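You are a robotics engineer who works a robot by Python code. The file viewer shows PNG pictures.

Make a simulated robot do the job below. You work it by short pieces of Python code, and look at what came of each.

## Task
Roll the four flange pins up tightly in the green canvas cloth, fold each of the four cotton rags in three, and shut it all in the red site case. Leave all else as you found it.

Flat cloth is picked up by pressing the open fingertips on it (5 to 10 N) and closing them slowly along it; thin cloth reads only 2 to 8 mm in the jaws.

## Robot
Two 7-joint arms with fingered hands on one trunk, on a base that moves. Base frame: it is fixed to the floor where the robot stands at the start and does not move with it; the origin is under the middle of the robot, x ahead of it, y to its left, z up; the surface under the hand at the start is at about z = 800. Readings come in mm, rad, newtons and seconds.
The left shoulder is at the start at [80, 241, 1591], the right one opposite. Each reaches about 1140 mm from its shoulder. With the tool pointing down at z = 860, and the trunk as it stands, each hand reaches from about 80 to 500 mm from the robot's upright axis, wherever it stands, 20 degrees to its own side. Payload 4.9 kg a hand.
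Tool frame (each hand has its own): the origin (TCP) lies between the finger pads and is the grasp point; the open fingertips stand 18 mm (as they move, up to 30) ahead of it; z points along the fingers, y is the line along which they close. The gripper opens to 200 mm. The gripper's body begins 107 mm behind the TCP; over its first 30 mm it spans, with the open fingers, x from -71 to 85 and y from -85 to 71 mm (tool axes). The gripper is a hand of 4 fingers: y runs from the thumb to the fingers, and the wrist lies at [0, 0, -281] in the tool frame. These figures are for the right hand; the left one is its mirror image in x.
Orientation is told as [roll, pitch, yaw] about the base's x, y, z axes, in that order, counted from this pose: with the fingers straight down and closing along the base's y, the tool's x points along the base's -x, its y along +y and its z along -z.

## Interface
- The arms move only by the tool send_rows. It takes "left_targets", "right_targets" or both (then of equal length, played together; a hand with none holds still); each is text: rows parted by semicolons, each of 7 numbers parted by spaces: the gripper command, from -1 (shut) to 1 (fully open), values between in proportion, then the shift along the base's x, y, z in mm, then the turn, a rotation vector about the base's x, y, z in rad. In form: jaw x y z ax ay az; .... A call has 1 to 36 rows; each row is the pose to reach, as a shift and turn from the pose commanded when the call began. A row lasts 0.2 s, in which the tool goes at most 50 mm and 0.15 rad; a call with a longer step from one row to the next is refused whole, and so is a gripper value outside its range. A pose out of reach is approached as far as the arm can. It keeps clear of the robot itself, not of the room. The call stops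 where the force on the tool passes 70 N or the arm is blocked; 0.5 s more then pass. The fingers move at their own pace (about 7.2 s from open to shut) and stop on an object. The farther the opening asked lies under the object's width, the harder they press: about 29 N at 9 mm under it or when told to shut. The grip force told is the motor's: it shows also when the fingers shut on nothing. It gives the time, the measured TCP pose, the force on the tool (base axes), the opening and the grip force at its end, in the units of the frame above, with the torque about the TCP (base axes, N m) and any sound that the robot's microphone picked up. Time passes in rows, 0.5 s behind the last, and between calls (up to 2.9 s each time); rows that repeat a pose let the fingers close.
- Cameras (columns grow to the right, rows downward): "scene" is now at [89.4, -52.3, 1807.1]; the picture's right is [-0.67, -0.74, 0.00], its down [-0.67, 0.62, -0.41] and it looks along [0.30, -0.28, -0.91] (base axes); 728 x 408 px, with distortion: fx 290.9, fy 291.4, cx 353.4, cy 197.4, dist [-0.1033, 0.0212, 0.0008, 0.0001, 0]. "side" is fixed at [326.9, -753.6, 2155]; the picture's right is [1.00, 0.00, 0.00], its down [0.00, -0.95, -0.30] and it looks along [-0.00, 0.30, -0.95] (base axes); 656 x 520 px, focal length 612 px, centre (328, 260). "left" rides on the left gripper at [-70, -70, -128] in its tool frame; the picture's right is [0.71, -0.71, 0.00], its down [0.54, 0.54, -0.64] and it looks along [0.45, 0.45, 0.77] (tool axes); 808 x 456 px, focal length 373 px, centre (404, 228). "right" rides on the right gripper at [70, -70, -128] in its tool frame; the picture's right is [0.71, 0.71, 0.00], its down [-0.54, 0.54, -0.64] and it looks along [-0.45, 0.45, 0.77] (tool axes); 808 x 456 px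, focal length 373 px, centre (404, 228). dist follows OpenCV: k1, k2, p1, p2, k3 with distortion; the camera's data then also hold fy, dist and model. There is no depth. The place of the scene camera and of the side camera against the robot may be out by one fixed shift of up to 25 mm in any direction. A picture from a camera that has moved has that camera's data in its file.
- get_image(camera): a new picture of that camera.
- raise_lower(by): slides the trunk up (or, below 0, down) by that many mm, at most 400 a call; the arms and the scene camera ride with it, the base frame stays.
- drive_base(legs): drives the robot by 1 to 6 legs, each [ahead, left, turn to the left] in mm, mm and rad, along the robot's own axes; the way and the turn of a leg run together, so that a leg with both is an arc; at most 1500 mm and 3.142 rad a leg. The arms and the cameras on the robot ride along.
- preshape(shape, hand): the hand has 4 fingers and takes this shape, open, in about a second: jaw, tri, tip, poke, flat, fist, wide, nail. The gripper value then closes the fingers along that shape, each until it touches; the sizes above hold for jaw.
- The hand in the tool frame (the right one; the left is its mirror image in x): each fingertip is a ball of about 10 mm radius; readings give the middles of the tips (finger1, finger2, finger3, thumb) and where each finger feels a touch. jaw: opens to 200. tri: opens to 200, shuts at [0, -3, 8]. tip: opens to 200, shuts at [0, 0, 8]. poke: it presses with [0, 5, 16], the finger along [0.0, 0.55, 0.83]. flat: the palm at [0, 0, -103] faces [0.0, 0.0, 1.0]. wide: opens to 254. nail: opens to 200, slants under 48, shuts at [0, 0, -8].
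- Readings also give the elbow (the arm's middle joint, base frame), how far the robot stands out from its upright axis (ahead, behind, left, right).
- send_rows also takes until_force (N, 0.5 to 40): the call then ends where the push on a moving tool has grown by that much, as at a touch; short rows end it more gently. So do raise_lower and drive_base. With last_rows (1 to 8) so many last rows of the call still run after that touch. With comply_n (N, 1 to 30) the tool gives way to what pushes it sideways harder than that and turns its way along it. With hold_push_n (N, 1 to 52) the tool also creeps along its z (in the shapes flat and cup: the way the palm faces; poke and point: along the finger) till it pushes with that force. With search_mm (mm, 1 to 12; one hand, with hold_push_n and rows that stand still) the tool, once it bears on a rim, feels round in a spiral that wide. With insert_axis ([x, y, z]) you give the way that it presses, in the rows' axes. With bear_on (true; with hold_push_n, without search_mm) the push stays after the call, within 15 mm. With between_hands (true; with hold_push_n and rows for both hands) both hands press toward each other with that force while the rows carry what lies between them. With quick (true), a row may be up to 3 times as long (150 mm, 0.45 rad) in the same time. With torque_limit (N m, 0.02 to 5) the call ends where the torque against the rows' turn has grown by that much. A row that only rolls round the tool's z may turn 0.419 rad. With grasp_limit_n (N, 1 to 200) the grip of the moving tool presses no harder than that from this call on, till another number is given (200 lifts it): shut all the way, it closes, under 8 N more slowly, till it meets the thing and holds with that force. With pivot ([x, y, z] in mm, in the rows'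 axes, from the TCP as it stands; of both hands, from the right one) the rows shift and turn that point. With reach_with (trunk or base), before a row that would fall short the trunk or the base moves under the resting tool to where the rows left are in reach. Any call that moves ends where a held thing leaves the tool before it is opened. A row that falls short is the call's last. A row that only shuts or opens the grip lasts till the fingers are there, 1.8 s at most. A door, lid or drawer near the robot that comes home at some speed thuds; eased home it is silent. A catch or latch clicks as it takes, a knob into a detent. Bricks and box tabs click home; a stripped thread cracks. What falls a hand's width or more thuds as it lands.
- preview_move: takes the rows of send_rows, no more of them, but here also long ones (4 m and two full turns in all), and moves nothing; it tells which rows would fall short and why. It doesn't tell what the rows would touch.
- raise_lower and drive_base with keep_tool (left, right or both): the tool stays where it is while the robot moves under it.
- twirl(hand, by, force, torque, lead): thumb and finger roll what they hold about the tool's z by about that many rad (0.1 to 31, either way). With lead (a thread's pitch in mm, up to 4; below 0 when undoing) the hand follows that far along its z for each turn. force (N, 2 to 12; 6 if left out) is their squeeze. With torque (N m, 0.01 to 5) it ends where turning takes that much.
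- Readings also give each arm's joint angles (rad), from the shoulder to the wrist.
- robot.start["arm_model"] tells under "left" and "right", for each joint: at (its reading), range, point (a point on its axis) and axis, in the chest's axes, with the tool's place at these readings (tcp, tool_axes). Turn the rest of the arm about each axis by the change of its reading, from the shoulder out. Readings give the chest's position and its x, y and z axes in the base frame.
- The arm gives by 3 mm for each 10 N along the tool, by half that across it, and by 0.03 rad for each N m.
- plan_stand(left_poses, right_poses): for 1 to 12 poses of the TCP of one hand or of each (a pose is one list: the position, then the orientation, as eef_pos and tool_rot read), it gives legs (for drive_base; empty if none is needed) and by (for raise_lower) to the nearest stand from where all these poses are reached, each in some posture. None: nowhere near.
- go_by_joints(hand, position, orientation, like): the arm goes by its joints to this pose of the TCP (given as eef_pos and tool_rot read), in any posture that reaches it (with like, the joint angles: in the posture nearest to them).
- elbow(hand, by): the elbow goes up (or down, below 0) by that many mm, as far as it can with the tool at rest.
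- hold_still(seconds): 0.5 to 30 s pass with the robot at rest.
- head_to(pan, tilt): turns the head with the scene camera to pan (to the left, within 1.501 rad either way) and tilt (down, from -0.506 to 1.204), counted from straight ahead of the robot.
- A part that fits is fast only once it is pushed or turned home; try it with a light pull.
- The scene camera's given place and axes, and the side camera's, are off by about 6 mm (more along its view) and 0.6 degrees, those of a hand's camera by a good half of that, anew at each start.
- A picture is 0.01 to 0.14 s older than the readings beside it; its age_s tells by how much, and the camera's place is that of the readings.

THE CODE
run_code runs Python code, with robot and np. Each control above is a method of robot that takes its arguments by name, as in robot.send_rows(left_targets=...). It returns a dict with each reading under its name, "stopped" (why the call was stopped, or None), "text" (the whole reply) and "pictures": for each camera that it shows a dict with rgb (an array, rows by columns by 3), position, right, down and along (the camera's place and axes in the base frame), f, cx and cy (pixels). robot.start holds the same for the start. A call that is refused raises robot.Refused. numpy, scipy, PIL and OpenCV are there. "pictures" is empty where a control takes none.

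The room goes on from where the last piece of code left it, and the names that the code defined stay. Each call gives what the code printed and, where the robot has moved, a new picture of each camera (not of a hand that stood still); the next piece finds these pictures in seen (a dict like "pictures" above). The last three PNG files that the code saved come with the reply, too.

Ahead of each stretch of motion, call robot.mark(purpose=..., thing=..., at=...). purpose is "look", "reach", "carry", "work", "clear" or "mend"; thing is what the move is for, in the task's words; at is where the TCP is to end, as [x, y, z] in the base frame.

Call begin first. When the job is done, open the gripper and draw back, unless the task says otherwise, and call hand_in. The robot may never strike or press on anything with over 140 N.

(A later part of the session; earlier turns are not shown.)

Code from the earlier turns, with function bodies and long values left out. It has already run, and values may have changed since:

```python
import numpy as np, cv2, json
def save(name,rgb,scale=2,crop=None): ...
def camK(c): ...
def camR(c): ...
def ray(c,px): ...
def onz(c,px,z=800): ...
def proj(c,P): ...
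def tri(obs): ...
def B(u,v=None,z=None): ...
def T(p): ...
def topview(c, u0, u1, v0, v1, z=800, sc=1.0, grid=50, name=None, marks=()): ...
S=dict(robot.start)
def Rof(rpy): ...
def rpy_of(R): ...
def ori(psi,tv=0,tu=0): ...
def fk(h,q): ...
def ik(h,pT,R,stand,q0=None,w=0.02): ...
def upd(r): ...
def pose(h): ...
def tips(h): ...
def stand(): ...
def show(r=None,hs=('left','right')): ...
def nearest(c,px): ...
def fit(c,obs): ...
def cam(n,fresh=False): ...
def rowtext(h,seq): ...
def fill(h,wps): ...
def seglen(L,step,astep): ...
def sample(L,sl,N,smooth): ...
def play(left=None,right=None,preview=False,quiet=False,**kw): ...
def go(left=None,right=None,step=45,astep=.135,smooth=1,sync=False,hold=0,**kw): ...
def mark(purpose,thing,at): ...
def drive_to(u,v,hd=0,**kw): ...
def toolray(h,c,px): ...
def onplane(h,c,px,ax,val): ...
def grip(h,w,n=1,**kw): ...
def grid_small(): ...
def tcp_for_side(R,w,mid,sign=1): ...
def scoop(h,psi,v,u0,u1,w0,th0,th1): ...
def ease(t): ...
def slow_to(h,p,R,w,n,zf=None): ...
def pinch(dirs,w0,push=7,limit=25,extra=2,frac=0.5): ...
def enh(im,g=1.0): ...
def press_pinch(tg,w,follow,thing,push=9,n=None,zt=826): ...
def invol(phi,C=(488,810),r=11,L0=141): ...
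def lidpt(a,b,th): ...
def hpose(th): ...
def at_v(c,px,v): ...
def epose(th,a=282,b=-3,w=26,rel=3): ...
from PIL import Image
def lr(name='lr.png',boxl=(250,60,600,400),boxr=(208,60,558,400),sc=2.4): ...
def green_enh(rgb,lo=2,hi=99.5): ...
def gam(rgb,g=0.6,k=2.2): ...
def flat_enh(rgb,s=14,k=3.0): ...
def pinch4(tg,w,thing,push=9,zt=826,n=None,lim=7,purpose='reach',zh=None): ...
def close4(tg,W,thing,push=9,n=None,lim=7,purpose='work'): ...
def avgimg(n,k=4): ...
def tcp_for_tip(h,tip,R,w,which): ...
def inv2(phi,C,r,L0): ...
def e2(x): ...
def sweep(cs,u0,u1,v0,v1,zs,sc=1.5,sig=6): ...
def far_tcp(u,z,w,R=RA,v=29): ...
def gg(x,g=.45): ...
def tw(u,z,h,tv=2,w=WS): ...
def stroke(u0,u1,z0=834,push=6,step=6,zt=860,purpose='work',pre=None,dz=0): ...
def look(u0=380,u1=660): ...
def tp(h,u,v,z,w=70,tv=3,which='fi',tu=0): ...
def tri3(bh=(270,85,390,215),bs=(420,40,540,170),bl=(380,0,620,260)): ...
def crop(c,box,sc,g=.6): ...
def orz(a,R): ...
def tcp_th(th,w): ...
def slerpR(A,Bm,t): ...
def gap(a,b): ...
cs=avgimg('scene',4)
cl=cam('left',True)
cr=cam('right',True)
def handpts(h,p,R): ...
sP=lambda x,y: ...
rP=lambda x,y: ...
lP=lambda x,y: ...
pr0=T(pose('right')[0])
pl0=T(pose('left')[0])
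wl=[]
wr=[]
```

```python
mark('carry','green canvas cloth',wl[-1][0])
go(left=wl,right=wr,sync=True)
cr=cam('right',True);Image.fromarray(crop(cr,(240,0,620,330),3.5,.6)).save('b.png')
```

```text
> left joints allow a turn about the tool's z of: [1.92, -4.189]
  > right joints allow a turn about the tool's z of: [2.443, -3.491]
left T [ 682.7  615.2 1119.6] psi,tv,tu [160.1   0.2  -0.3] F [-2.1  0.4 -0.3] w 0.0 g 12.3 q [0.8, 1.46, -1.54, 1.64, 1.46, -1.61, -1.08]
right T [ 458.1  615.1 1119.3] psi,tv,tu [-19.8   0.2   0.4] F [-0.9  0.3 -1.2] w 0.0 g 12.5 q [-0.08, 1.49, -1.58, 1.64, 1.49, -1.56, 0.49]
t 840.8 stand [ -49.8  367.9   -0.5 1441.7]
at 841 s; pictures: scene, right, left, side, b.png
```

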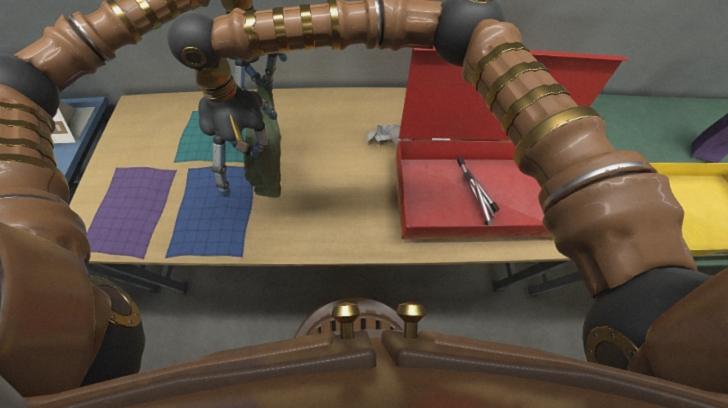

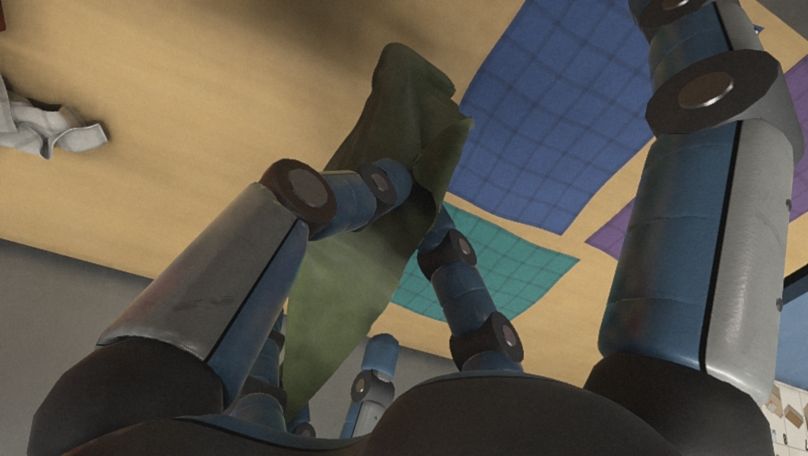

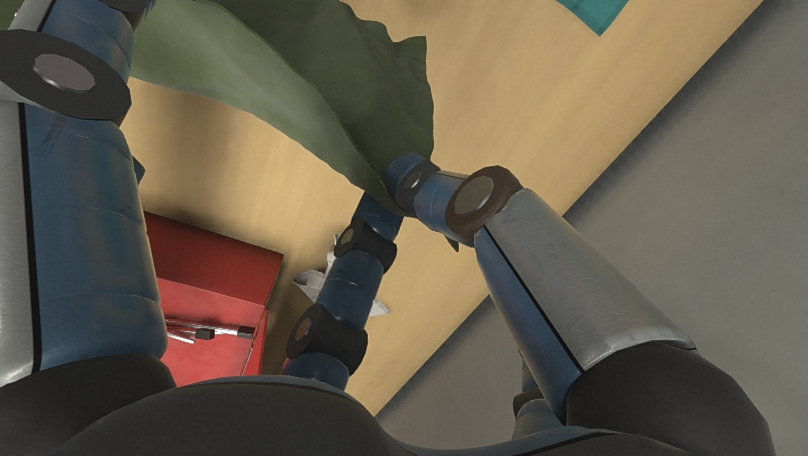

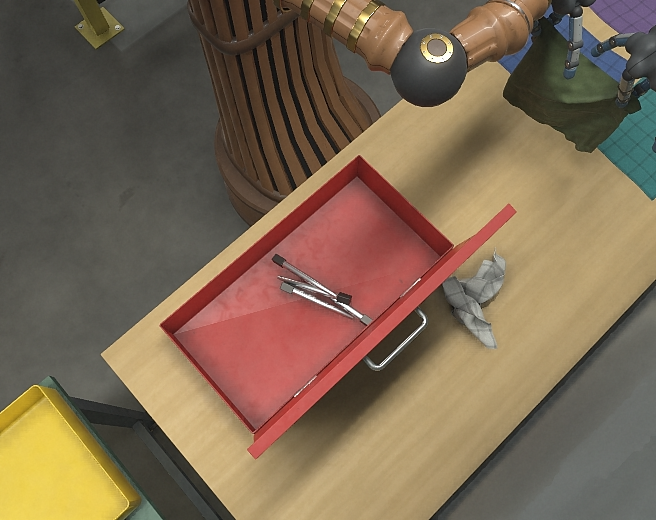

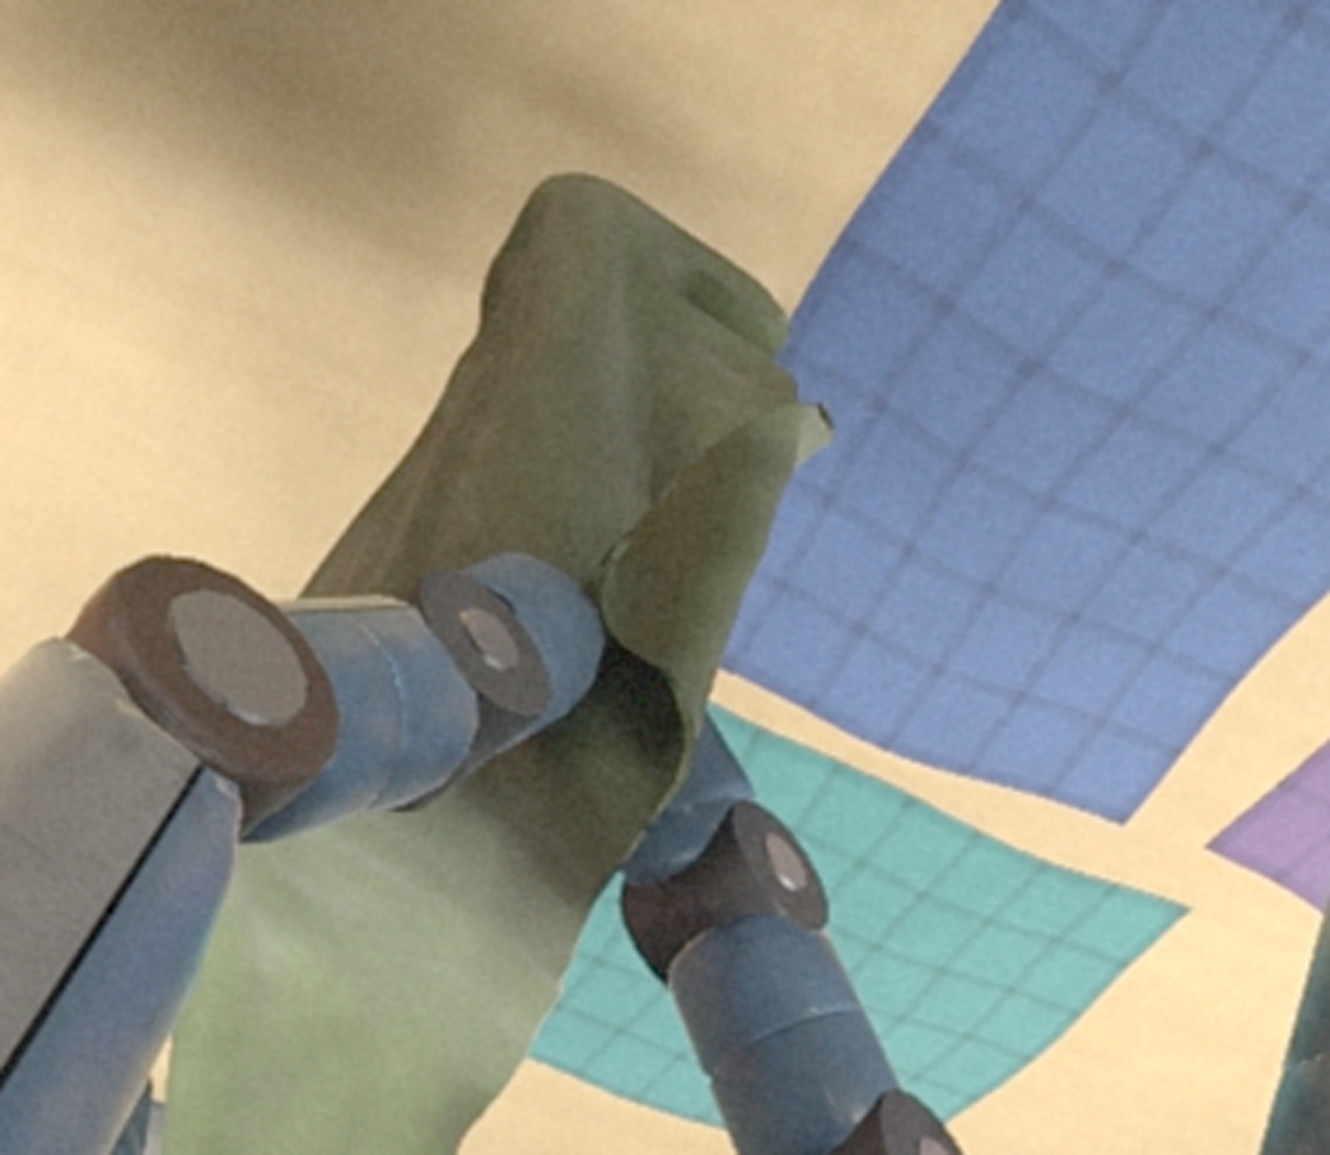

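```python
mark('work','green canvas cloth',(418,615,1119))
p=T(pose('right')[0]);R=ori(-12)
seq=[(p,ori(-20),0)]+[(p+[-40*(i+1)/8,0,0],ori(-20+(i+1)),0) for i in range(8)]
play(right=seq,grasp_limit_n=1.5)
print(T(S['left_force']).round(1),S['left_grip force'] if 'left_grip force' in S else '')
cr=cam('right',True);Image.fromarray(crop(cr,(240,0,620,330),3.5,.6)).save('b.png')
```

```text
> right joints allow a turn about the tool's z of: [2.618, -3.316]
right T [ 418.7  614.9 1119.4] psi,tv,tu [-12.4  -0.4  -0.4] F [ 2.5  0.7 -1.6] w 0.0 g 1.8 q [-0.09, 1.49, -1.58, 1.73, 1.48, -1.58, 0.46]
t 844.3 stand [ -49.8  367.9   -0.5 1441.7]
[-4.8  0.4 -0.2]
at 845 s; pictures: scene, right, side, b.png
```

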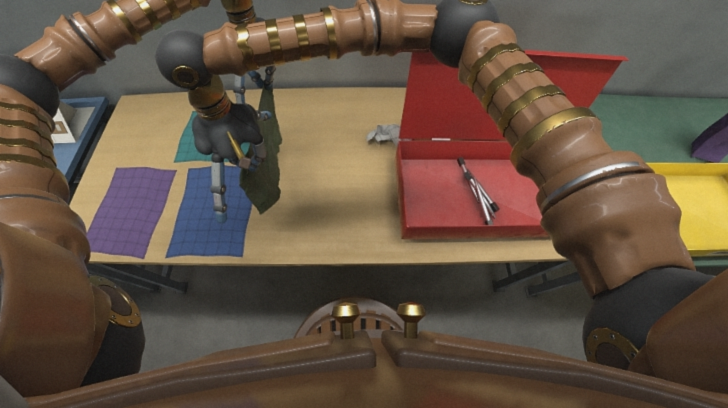

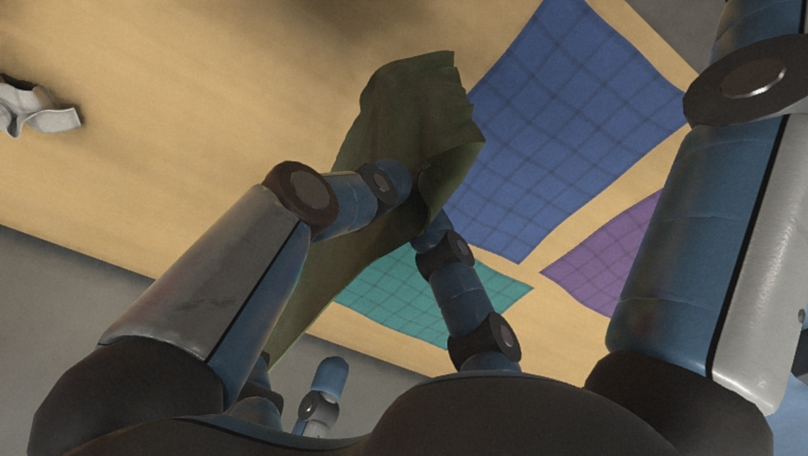

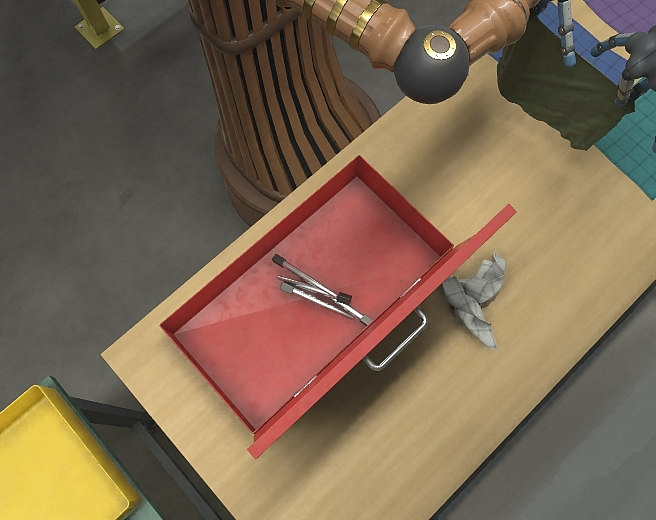

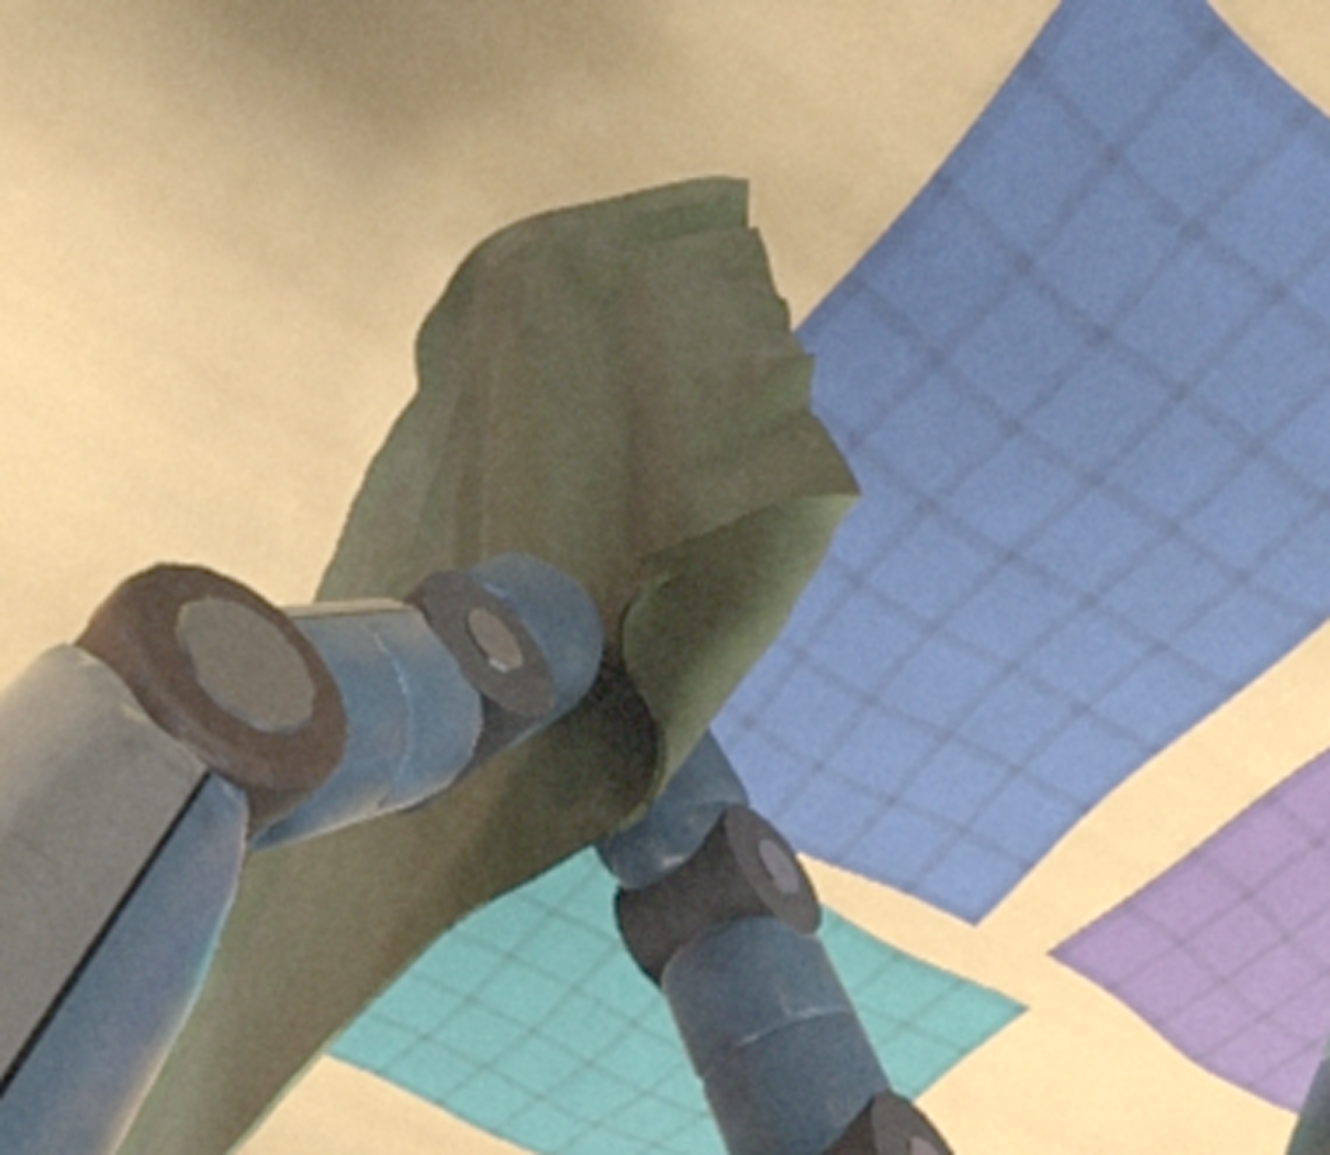

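```python
mark('work','green canvas cloth',(394,615,1119))
p=T(pose('right')[0])
seq=[(p+[-25*(i+1)/6,0,0],ori(-12+(i+1)),0) for i in range(6)]
play(right=seq,grasp_limit_n=1.2)
print(T(S['left_force']).round(1))
cr=cam('right',True);cl=cam('left',True);Image.fromarray(np.hstack([crop(cr,(280,0,560,330),3,.6),crop(cl,(260,0,540,330),3,.6)])).save('b.png')
```

```text
> right joints allow a turn about the tool's z of: [2.618, -3.316]
right T [ 393.9  614.4 1119.2] psi,tv,tu [-5.9  0.2  0. ] F [ 5.3  0.8 -1.8] w 0.0 g 1.0 q [-0.09, 1.49, -1.58, 1.78, 1.48, -1.57, 0.4]
t 847.1 stand [ -49.8  367.9   -0.5 1441.5]
[-7.1 -0.1 -0.1]
at 847 s; pictures: scene, right, side, b.png
```

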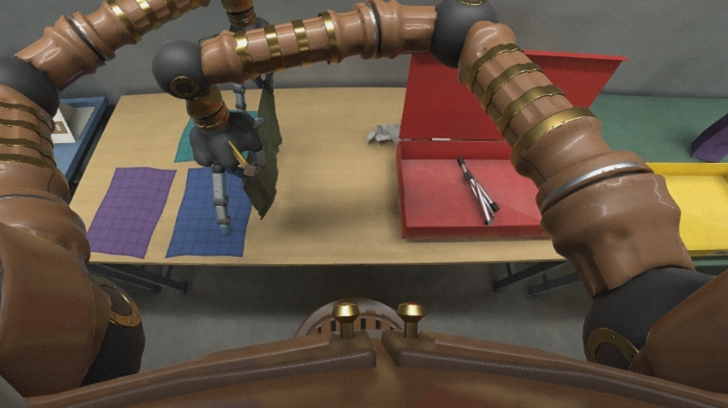

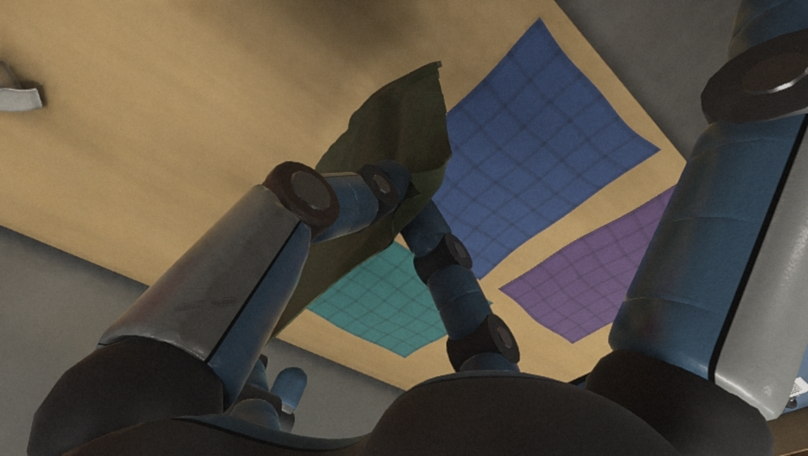

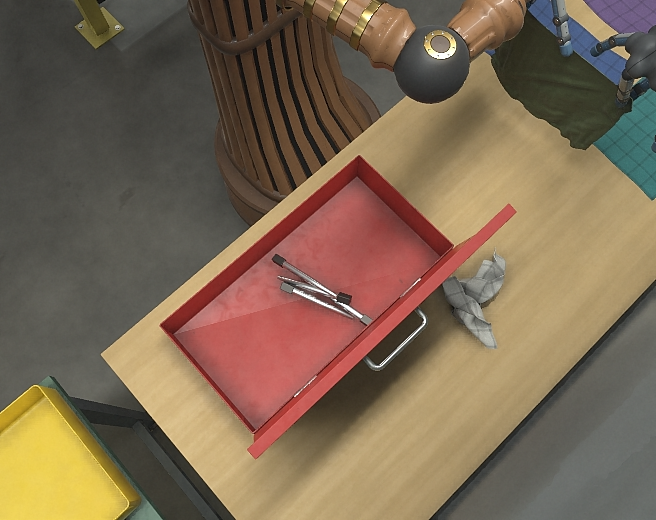

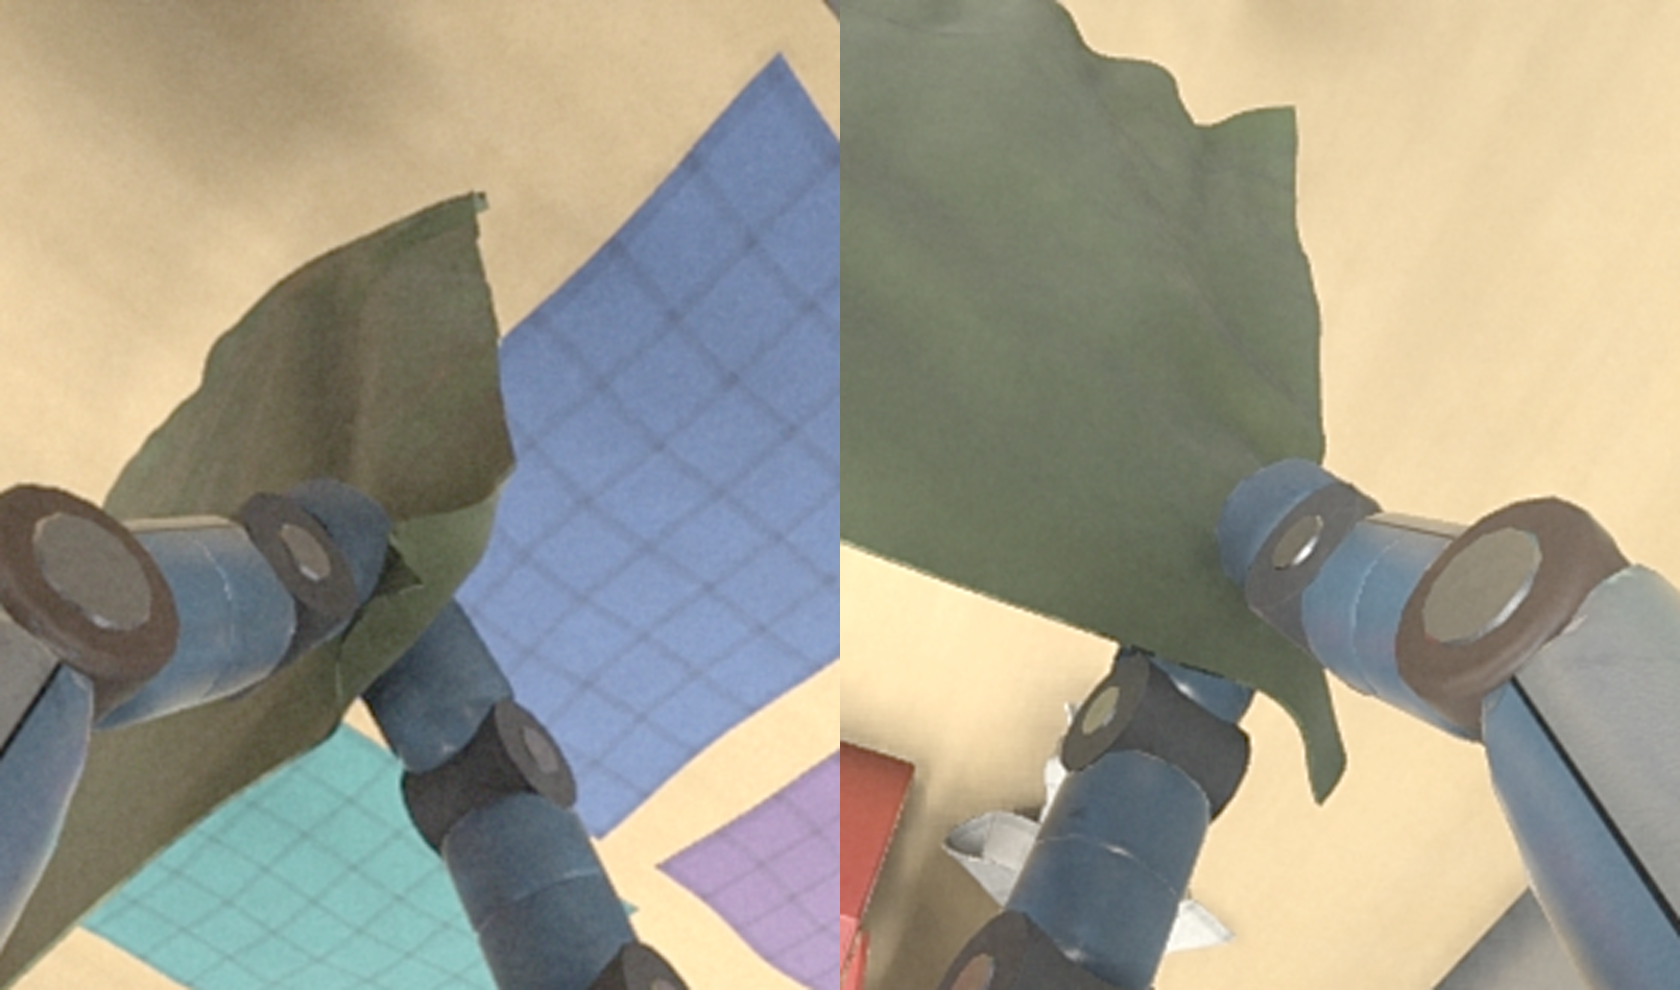

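```python
cr=avgimg('right',5);cs=avgimg('scene',4);cd=avgimg('side',3)
Image.fromarray(crop(cr,(350,120,480,270),8,.7)).save('b.png')
Image.fromarray(np.hstack([crop(cs,(210,80,300,230),7,.5),crop(cd,(470,10,656,160),7,.5)[:, :1200]])).save('a.png')
```

```text
at 847 s; pictures: b.png, a.png
```

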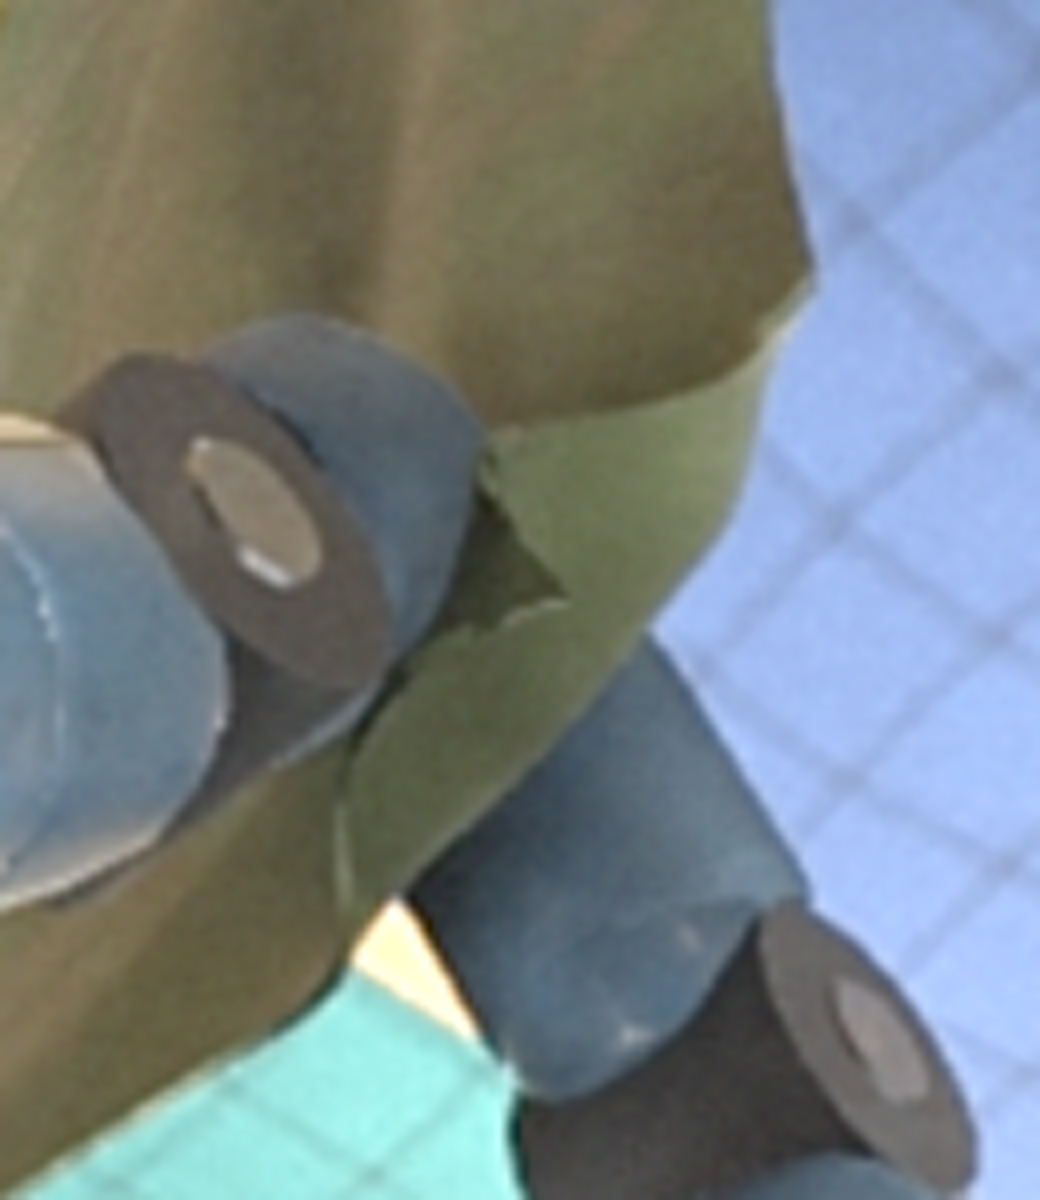

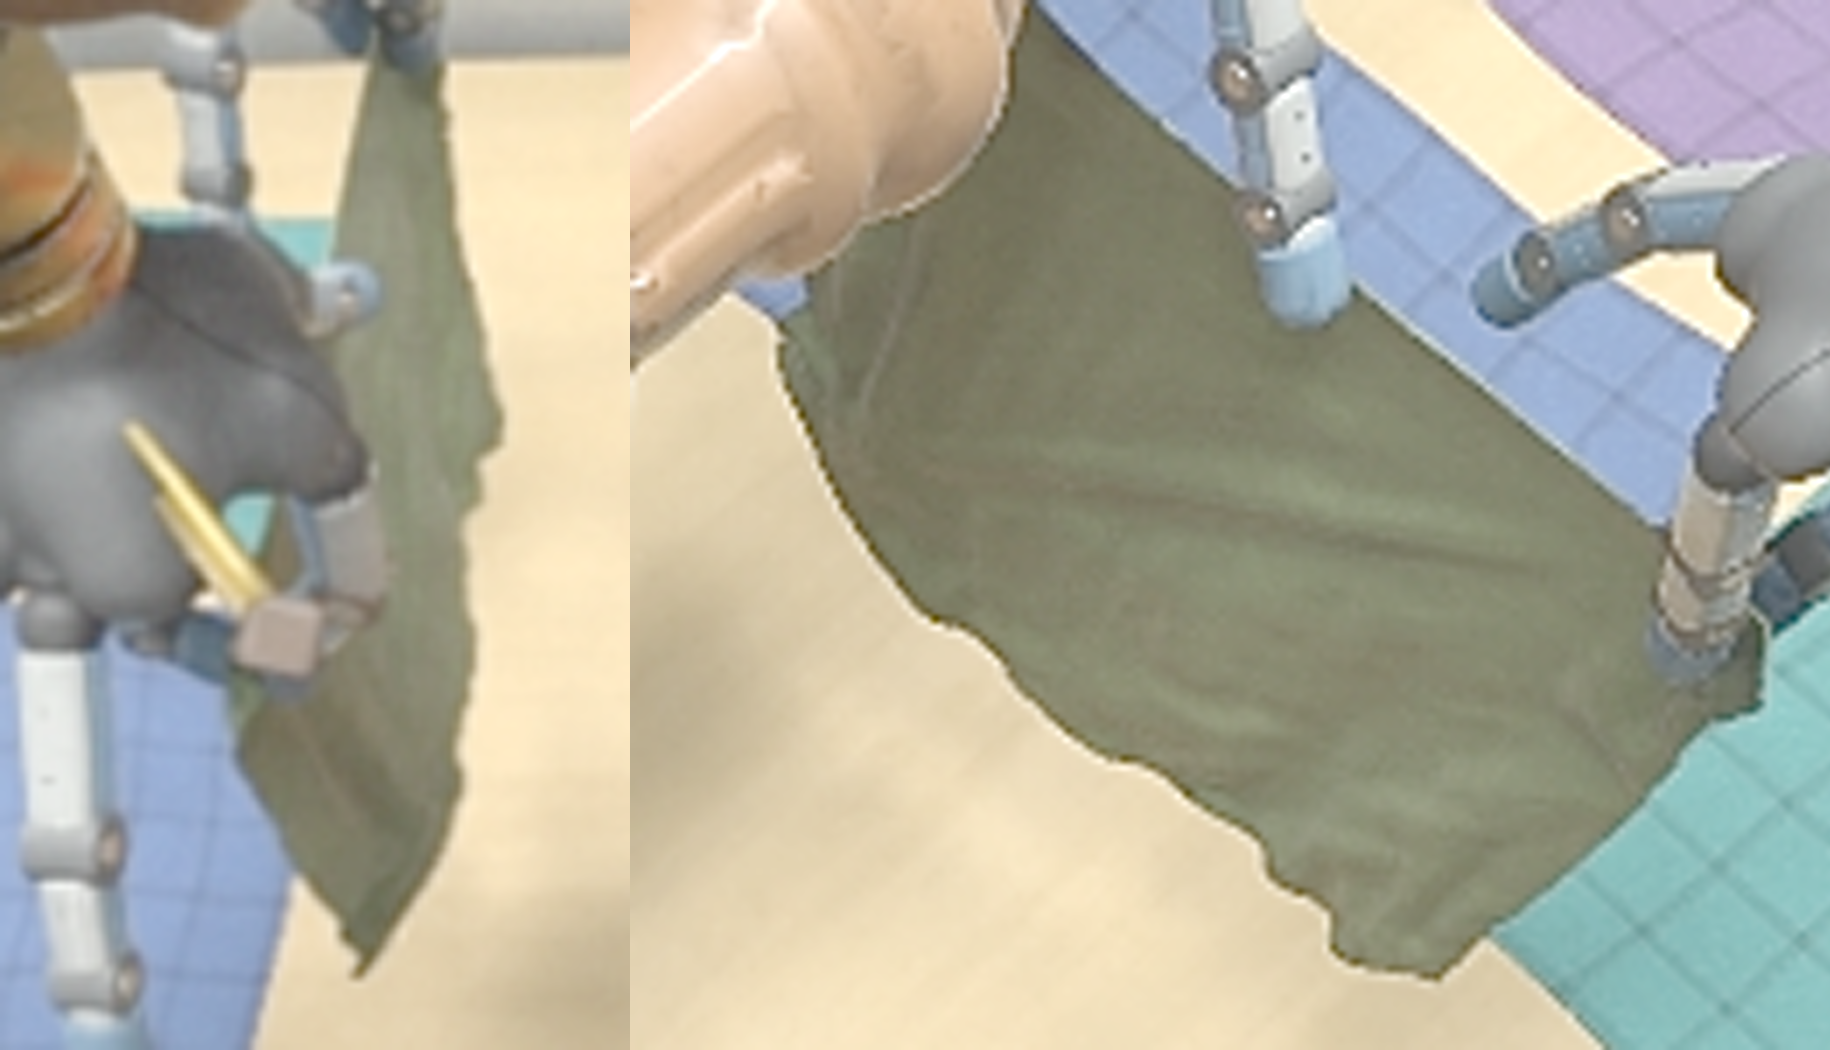

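```python
path=[(640,1090),(652,1050),(640,1022),(580,965),(510,900),(450,850),(408,831)]
wl=[((688,v,z),ori(-196),0) for v,z in path];wr=[((404,v,z),ori(-15),0) for v,z in path]
print(np.round(gap(wl[-1],wr[-1])))
mark('carry','green canvas cloth',(404,408,831))
go(left=wl,right=wr,sync=True,step=26,grasp_limit_n=9)
```

```text
77.0
  > left joints allow a turn about the tool's z of: [2.094, -4.189]
  > right joints allow a turn about the tool's z of: [3.491, -3.665]
left T [687.9 406.5 831.4] psi,tv,tu [163.6  -0.2   0.2] F [-4.3 -0.5  0.6] w 0.0 g 8.8 q [0.35, 1.12, -1.71, 1.21, 1.18, -1.29, -0.9]
right T [403.8 408.4 831.5] psi,tv,tu [-14.8  -0.1   0.4] F [ 2.9  0.9 -1.4] w 0.0 g 8.6 q [0.33, 1.22, -2.09, 1.9, 1.04, -1.23, 0.44]
t 851.5 stand [ -49.8  367.9   -0.5 1441.4]
at 852 s; pictures: scene, right, left, side
```

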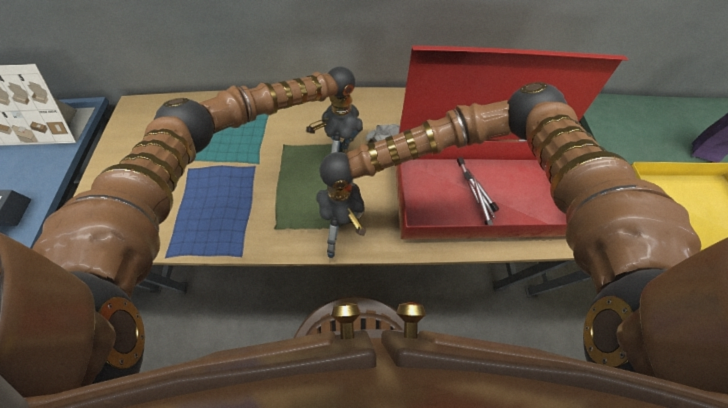

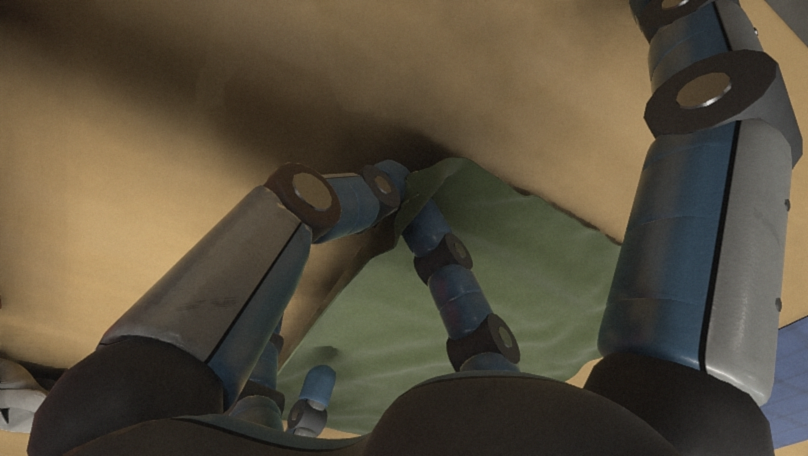

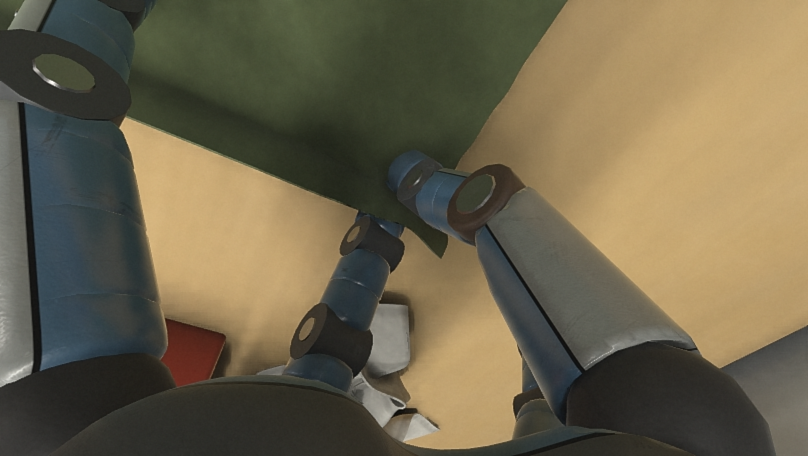

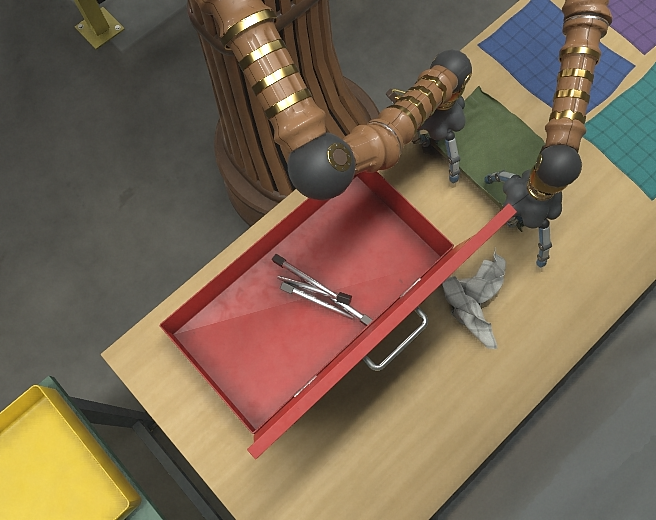

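```python
mark('clear','green canvas cloth',(400,372,960))
wl=[((688,400,829),ori(-196),10),((688,384,829),ori(-196),32),((685,385,880),ori(-196),40),((640,470,1000),ori(-190),44),((520,660,1080),ori(-180),44)]
wr=[((402,402,829),ori(-15),10),((396,378,829),ori(-15),32),((396,372,880),ori(-15),40),((410,330,1000),ori(-15),44),((440,150,1080),ori(-15),44)]
r=play(left=[((688,406-3.6*i,830),ori(-196),5.4*i) for i in range(1,7)],right=[((404-1.4*i,408-5*i,830),ori(-15),5.4*i) for i in range(1,7)],quiet=True)
go(left=wl[2:],right=wr[2:],sync=True)
cs=avgimg('scene',4);cd=avgimg('side',3)
Image.fromarray(np.hstack([gg(topview(c,320,780,320,720,z=802,sc=2.2),.7) for c in (cs,cd)])).save('a.png')
```

```text
> left joints allow a turn about the tool's z of: [2.443, -3.665]
  > right joints allow a turn about the tool's z of: [2.967, -2.967]
left T [ 519.4  661.  1080.1] psi,tv,tu [-179.8   -0.    -0.5] F [-0.9 -0.8  0.1] w 44.1 g 0.1 q [1.14, 1.36, -1.62, 2.12, 1.36, -1.63, -0.58]
right T [ 440.   150.4 1080.4] psi,tv,tu [-15.3  -0.1   0.1] F [ 0.4  0.4 -0.6] w 43.9 g 0.0 q [0.99, 1.66, -1.84, 2.34, 1.44, -1.32, 0.05]
t 857.7 stand [ -49.8  367.9   -0.5 1441.5]
at 858 s; pictures: scene, right, left, side, a.png
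```

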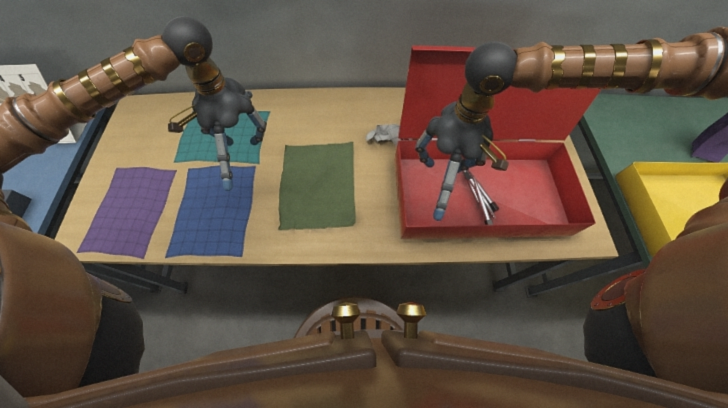

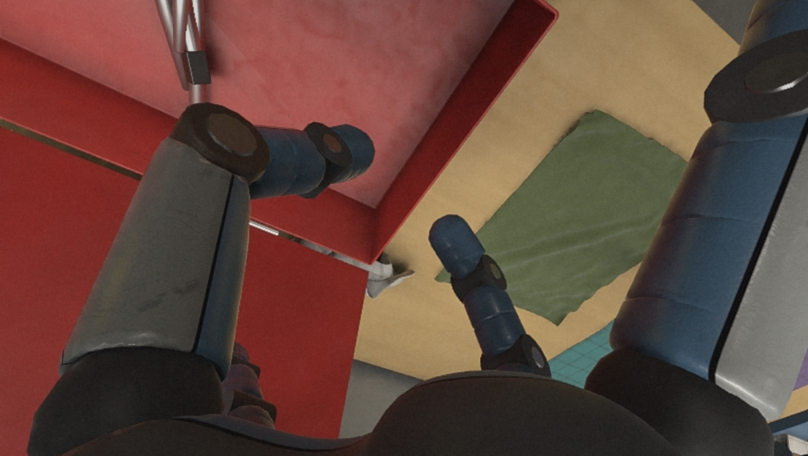

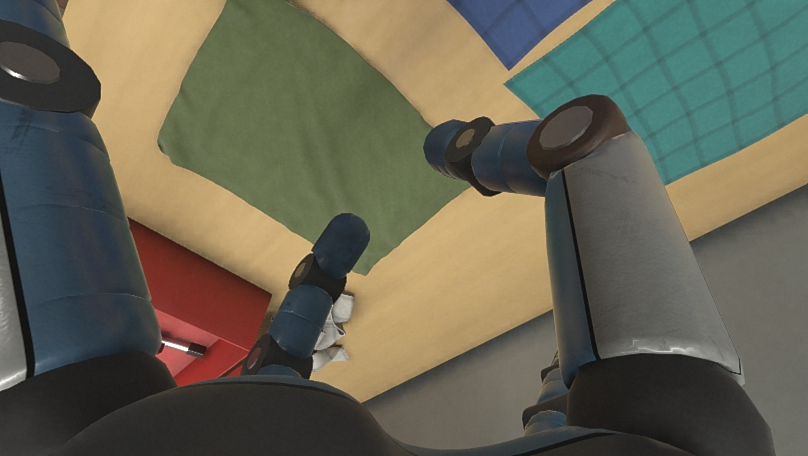

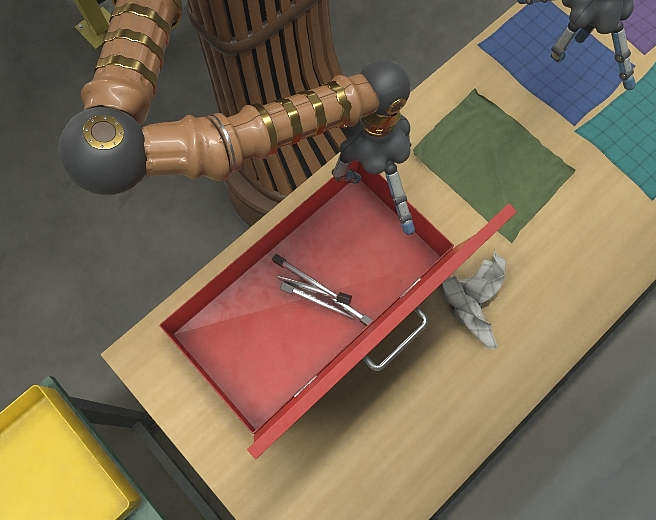

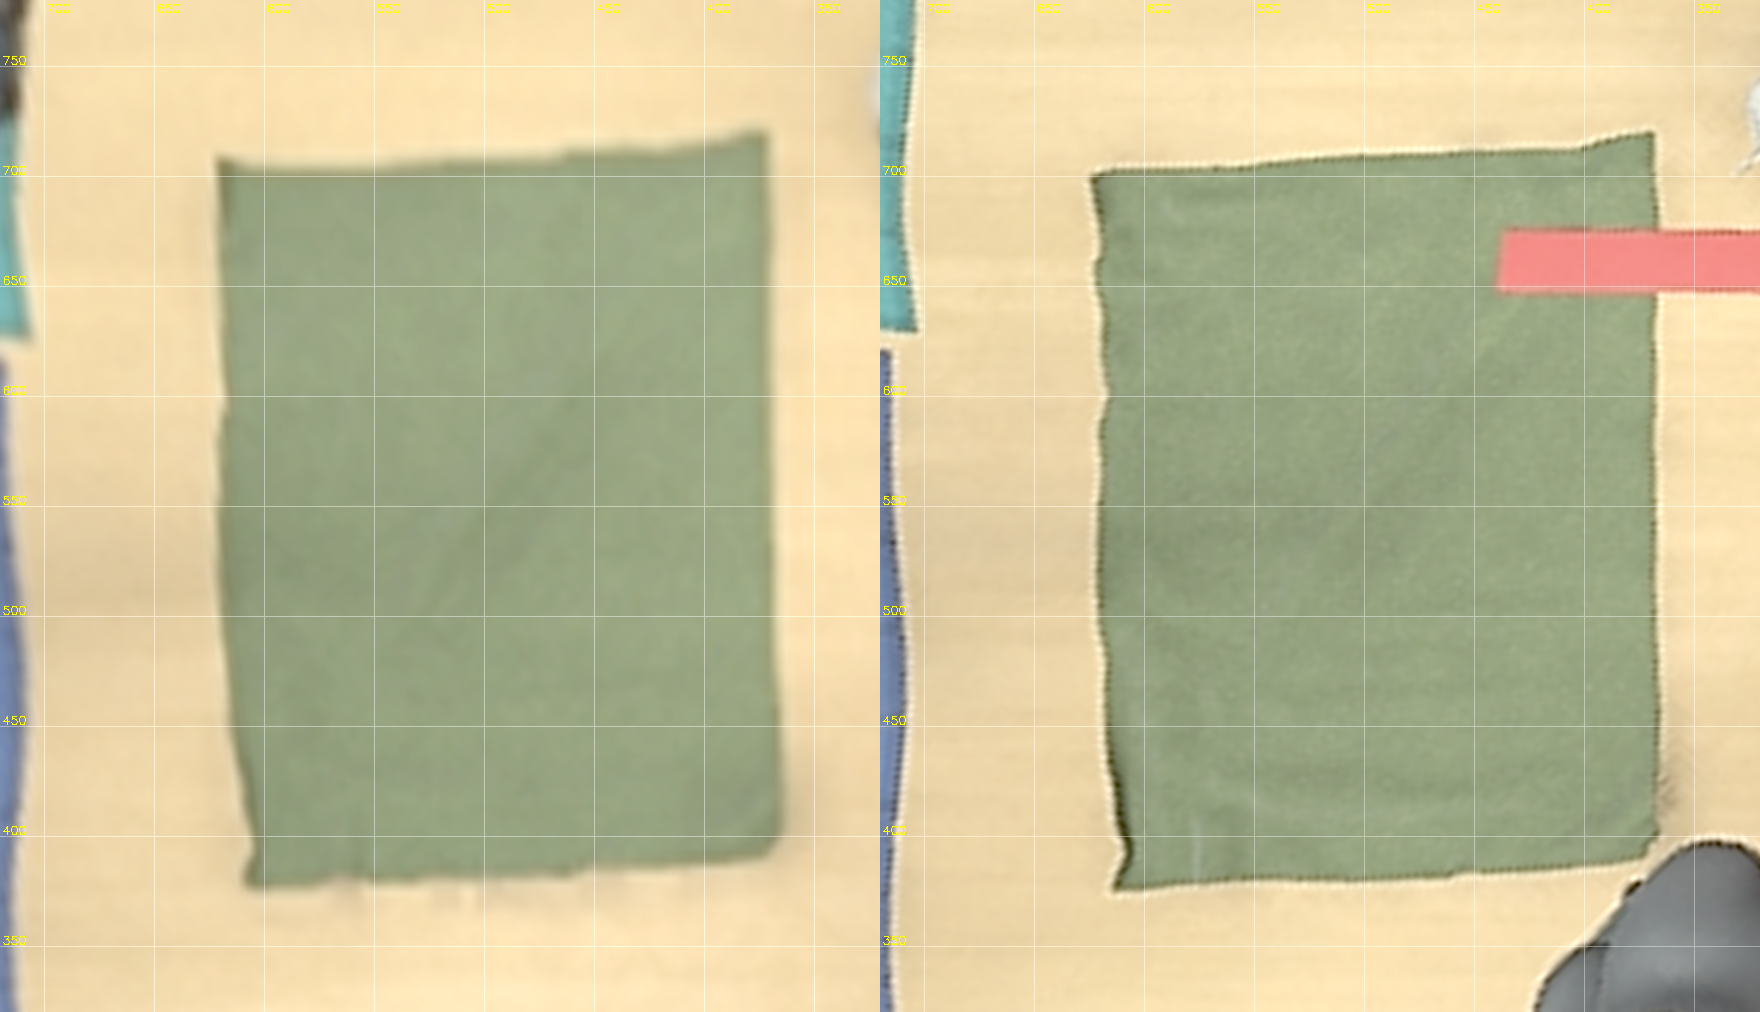

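```python
cs=avgimg('scene',8);cd=avgimg('side',8);cr=avgimg('right',5)
Image.fromarray(np.hstack([gg(topview(c,340,650,-130,30,z=813,sc=3.9,grid=20),.8) for c in (cs,cd,cr)])).save('a.png')
Image.fromarray(crop(cd,(260,240,385,335),12,.9)).save('b.png')
```

```text
at 858 s; pictures: a.png, b.png
```

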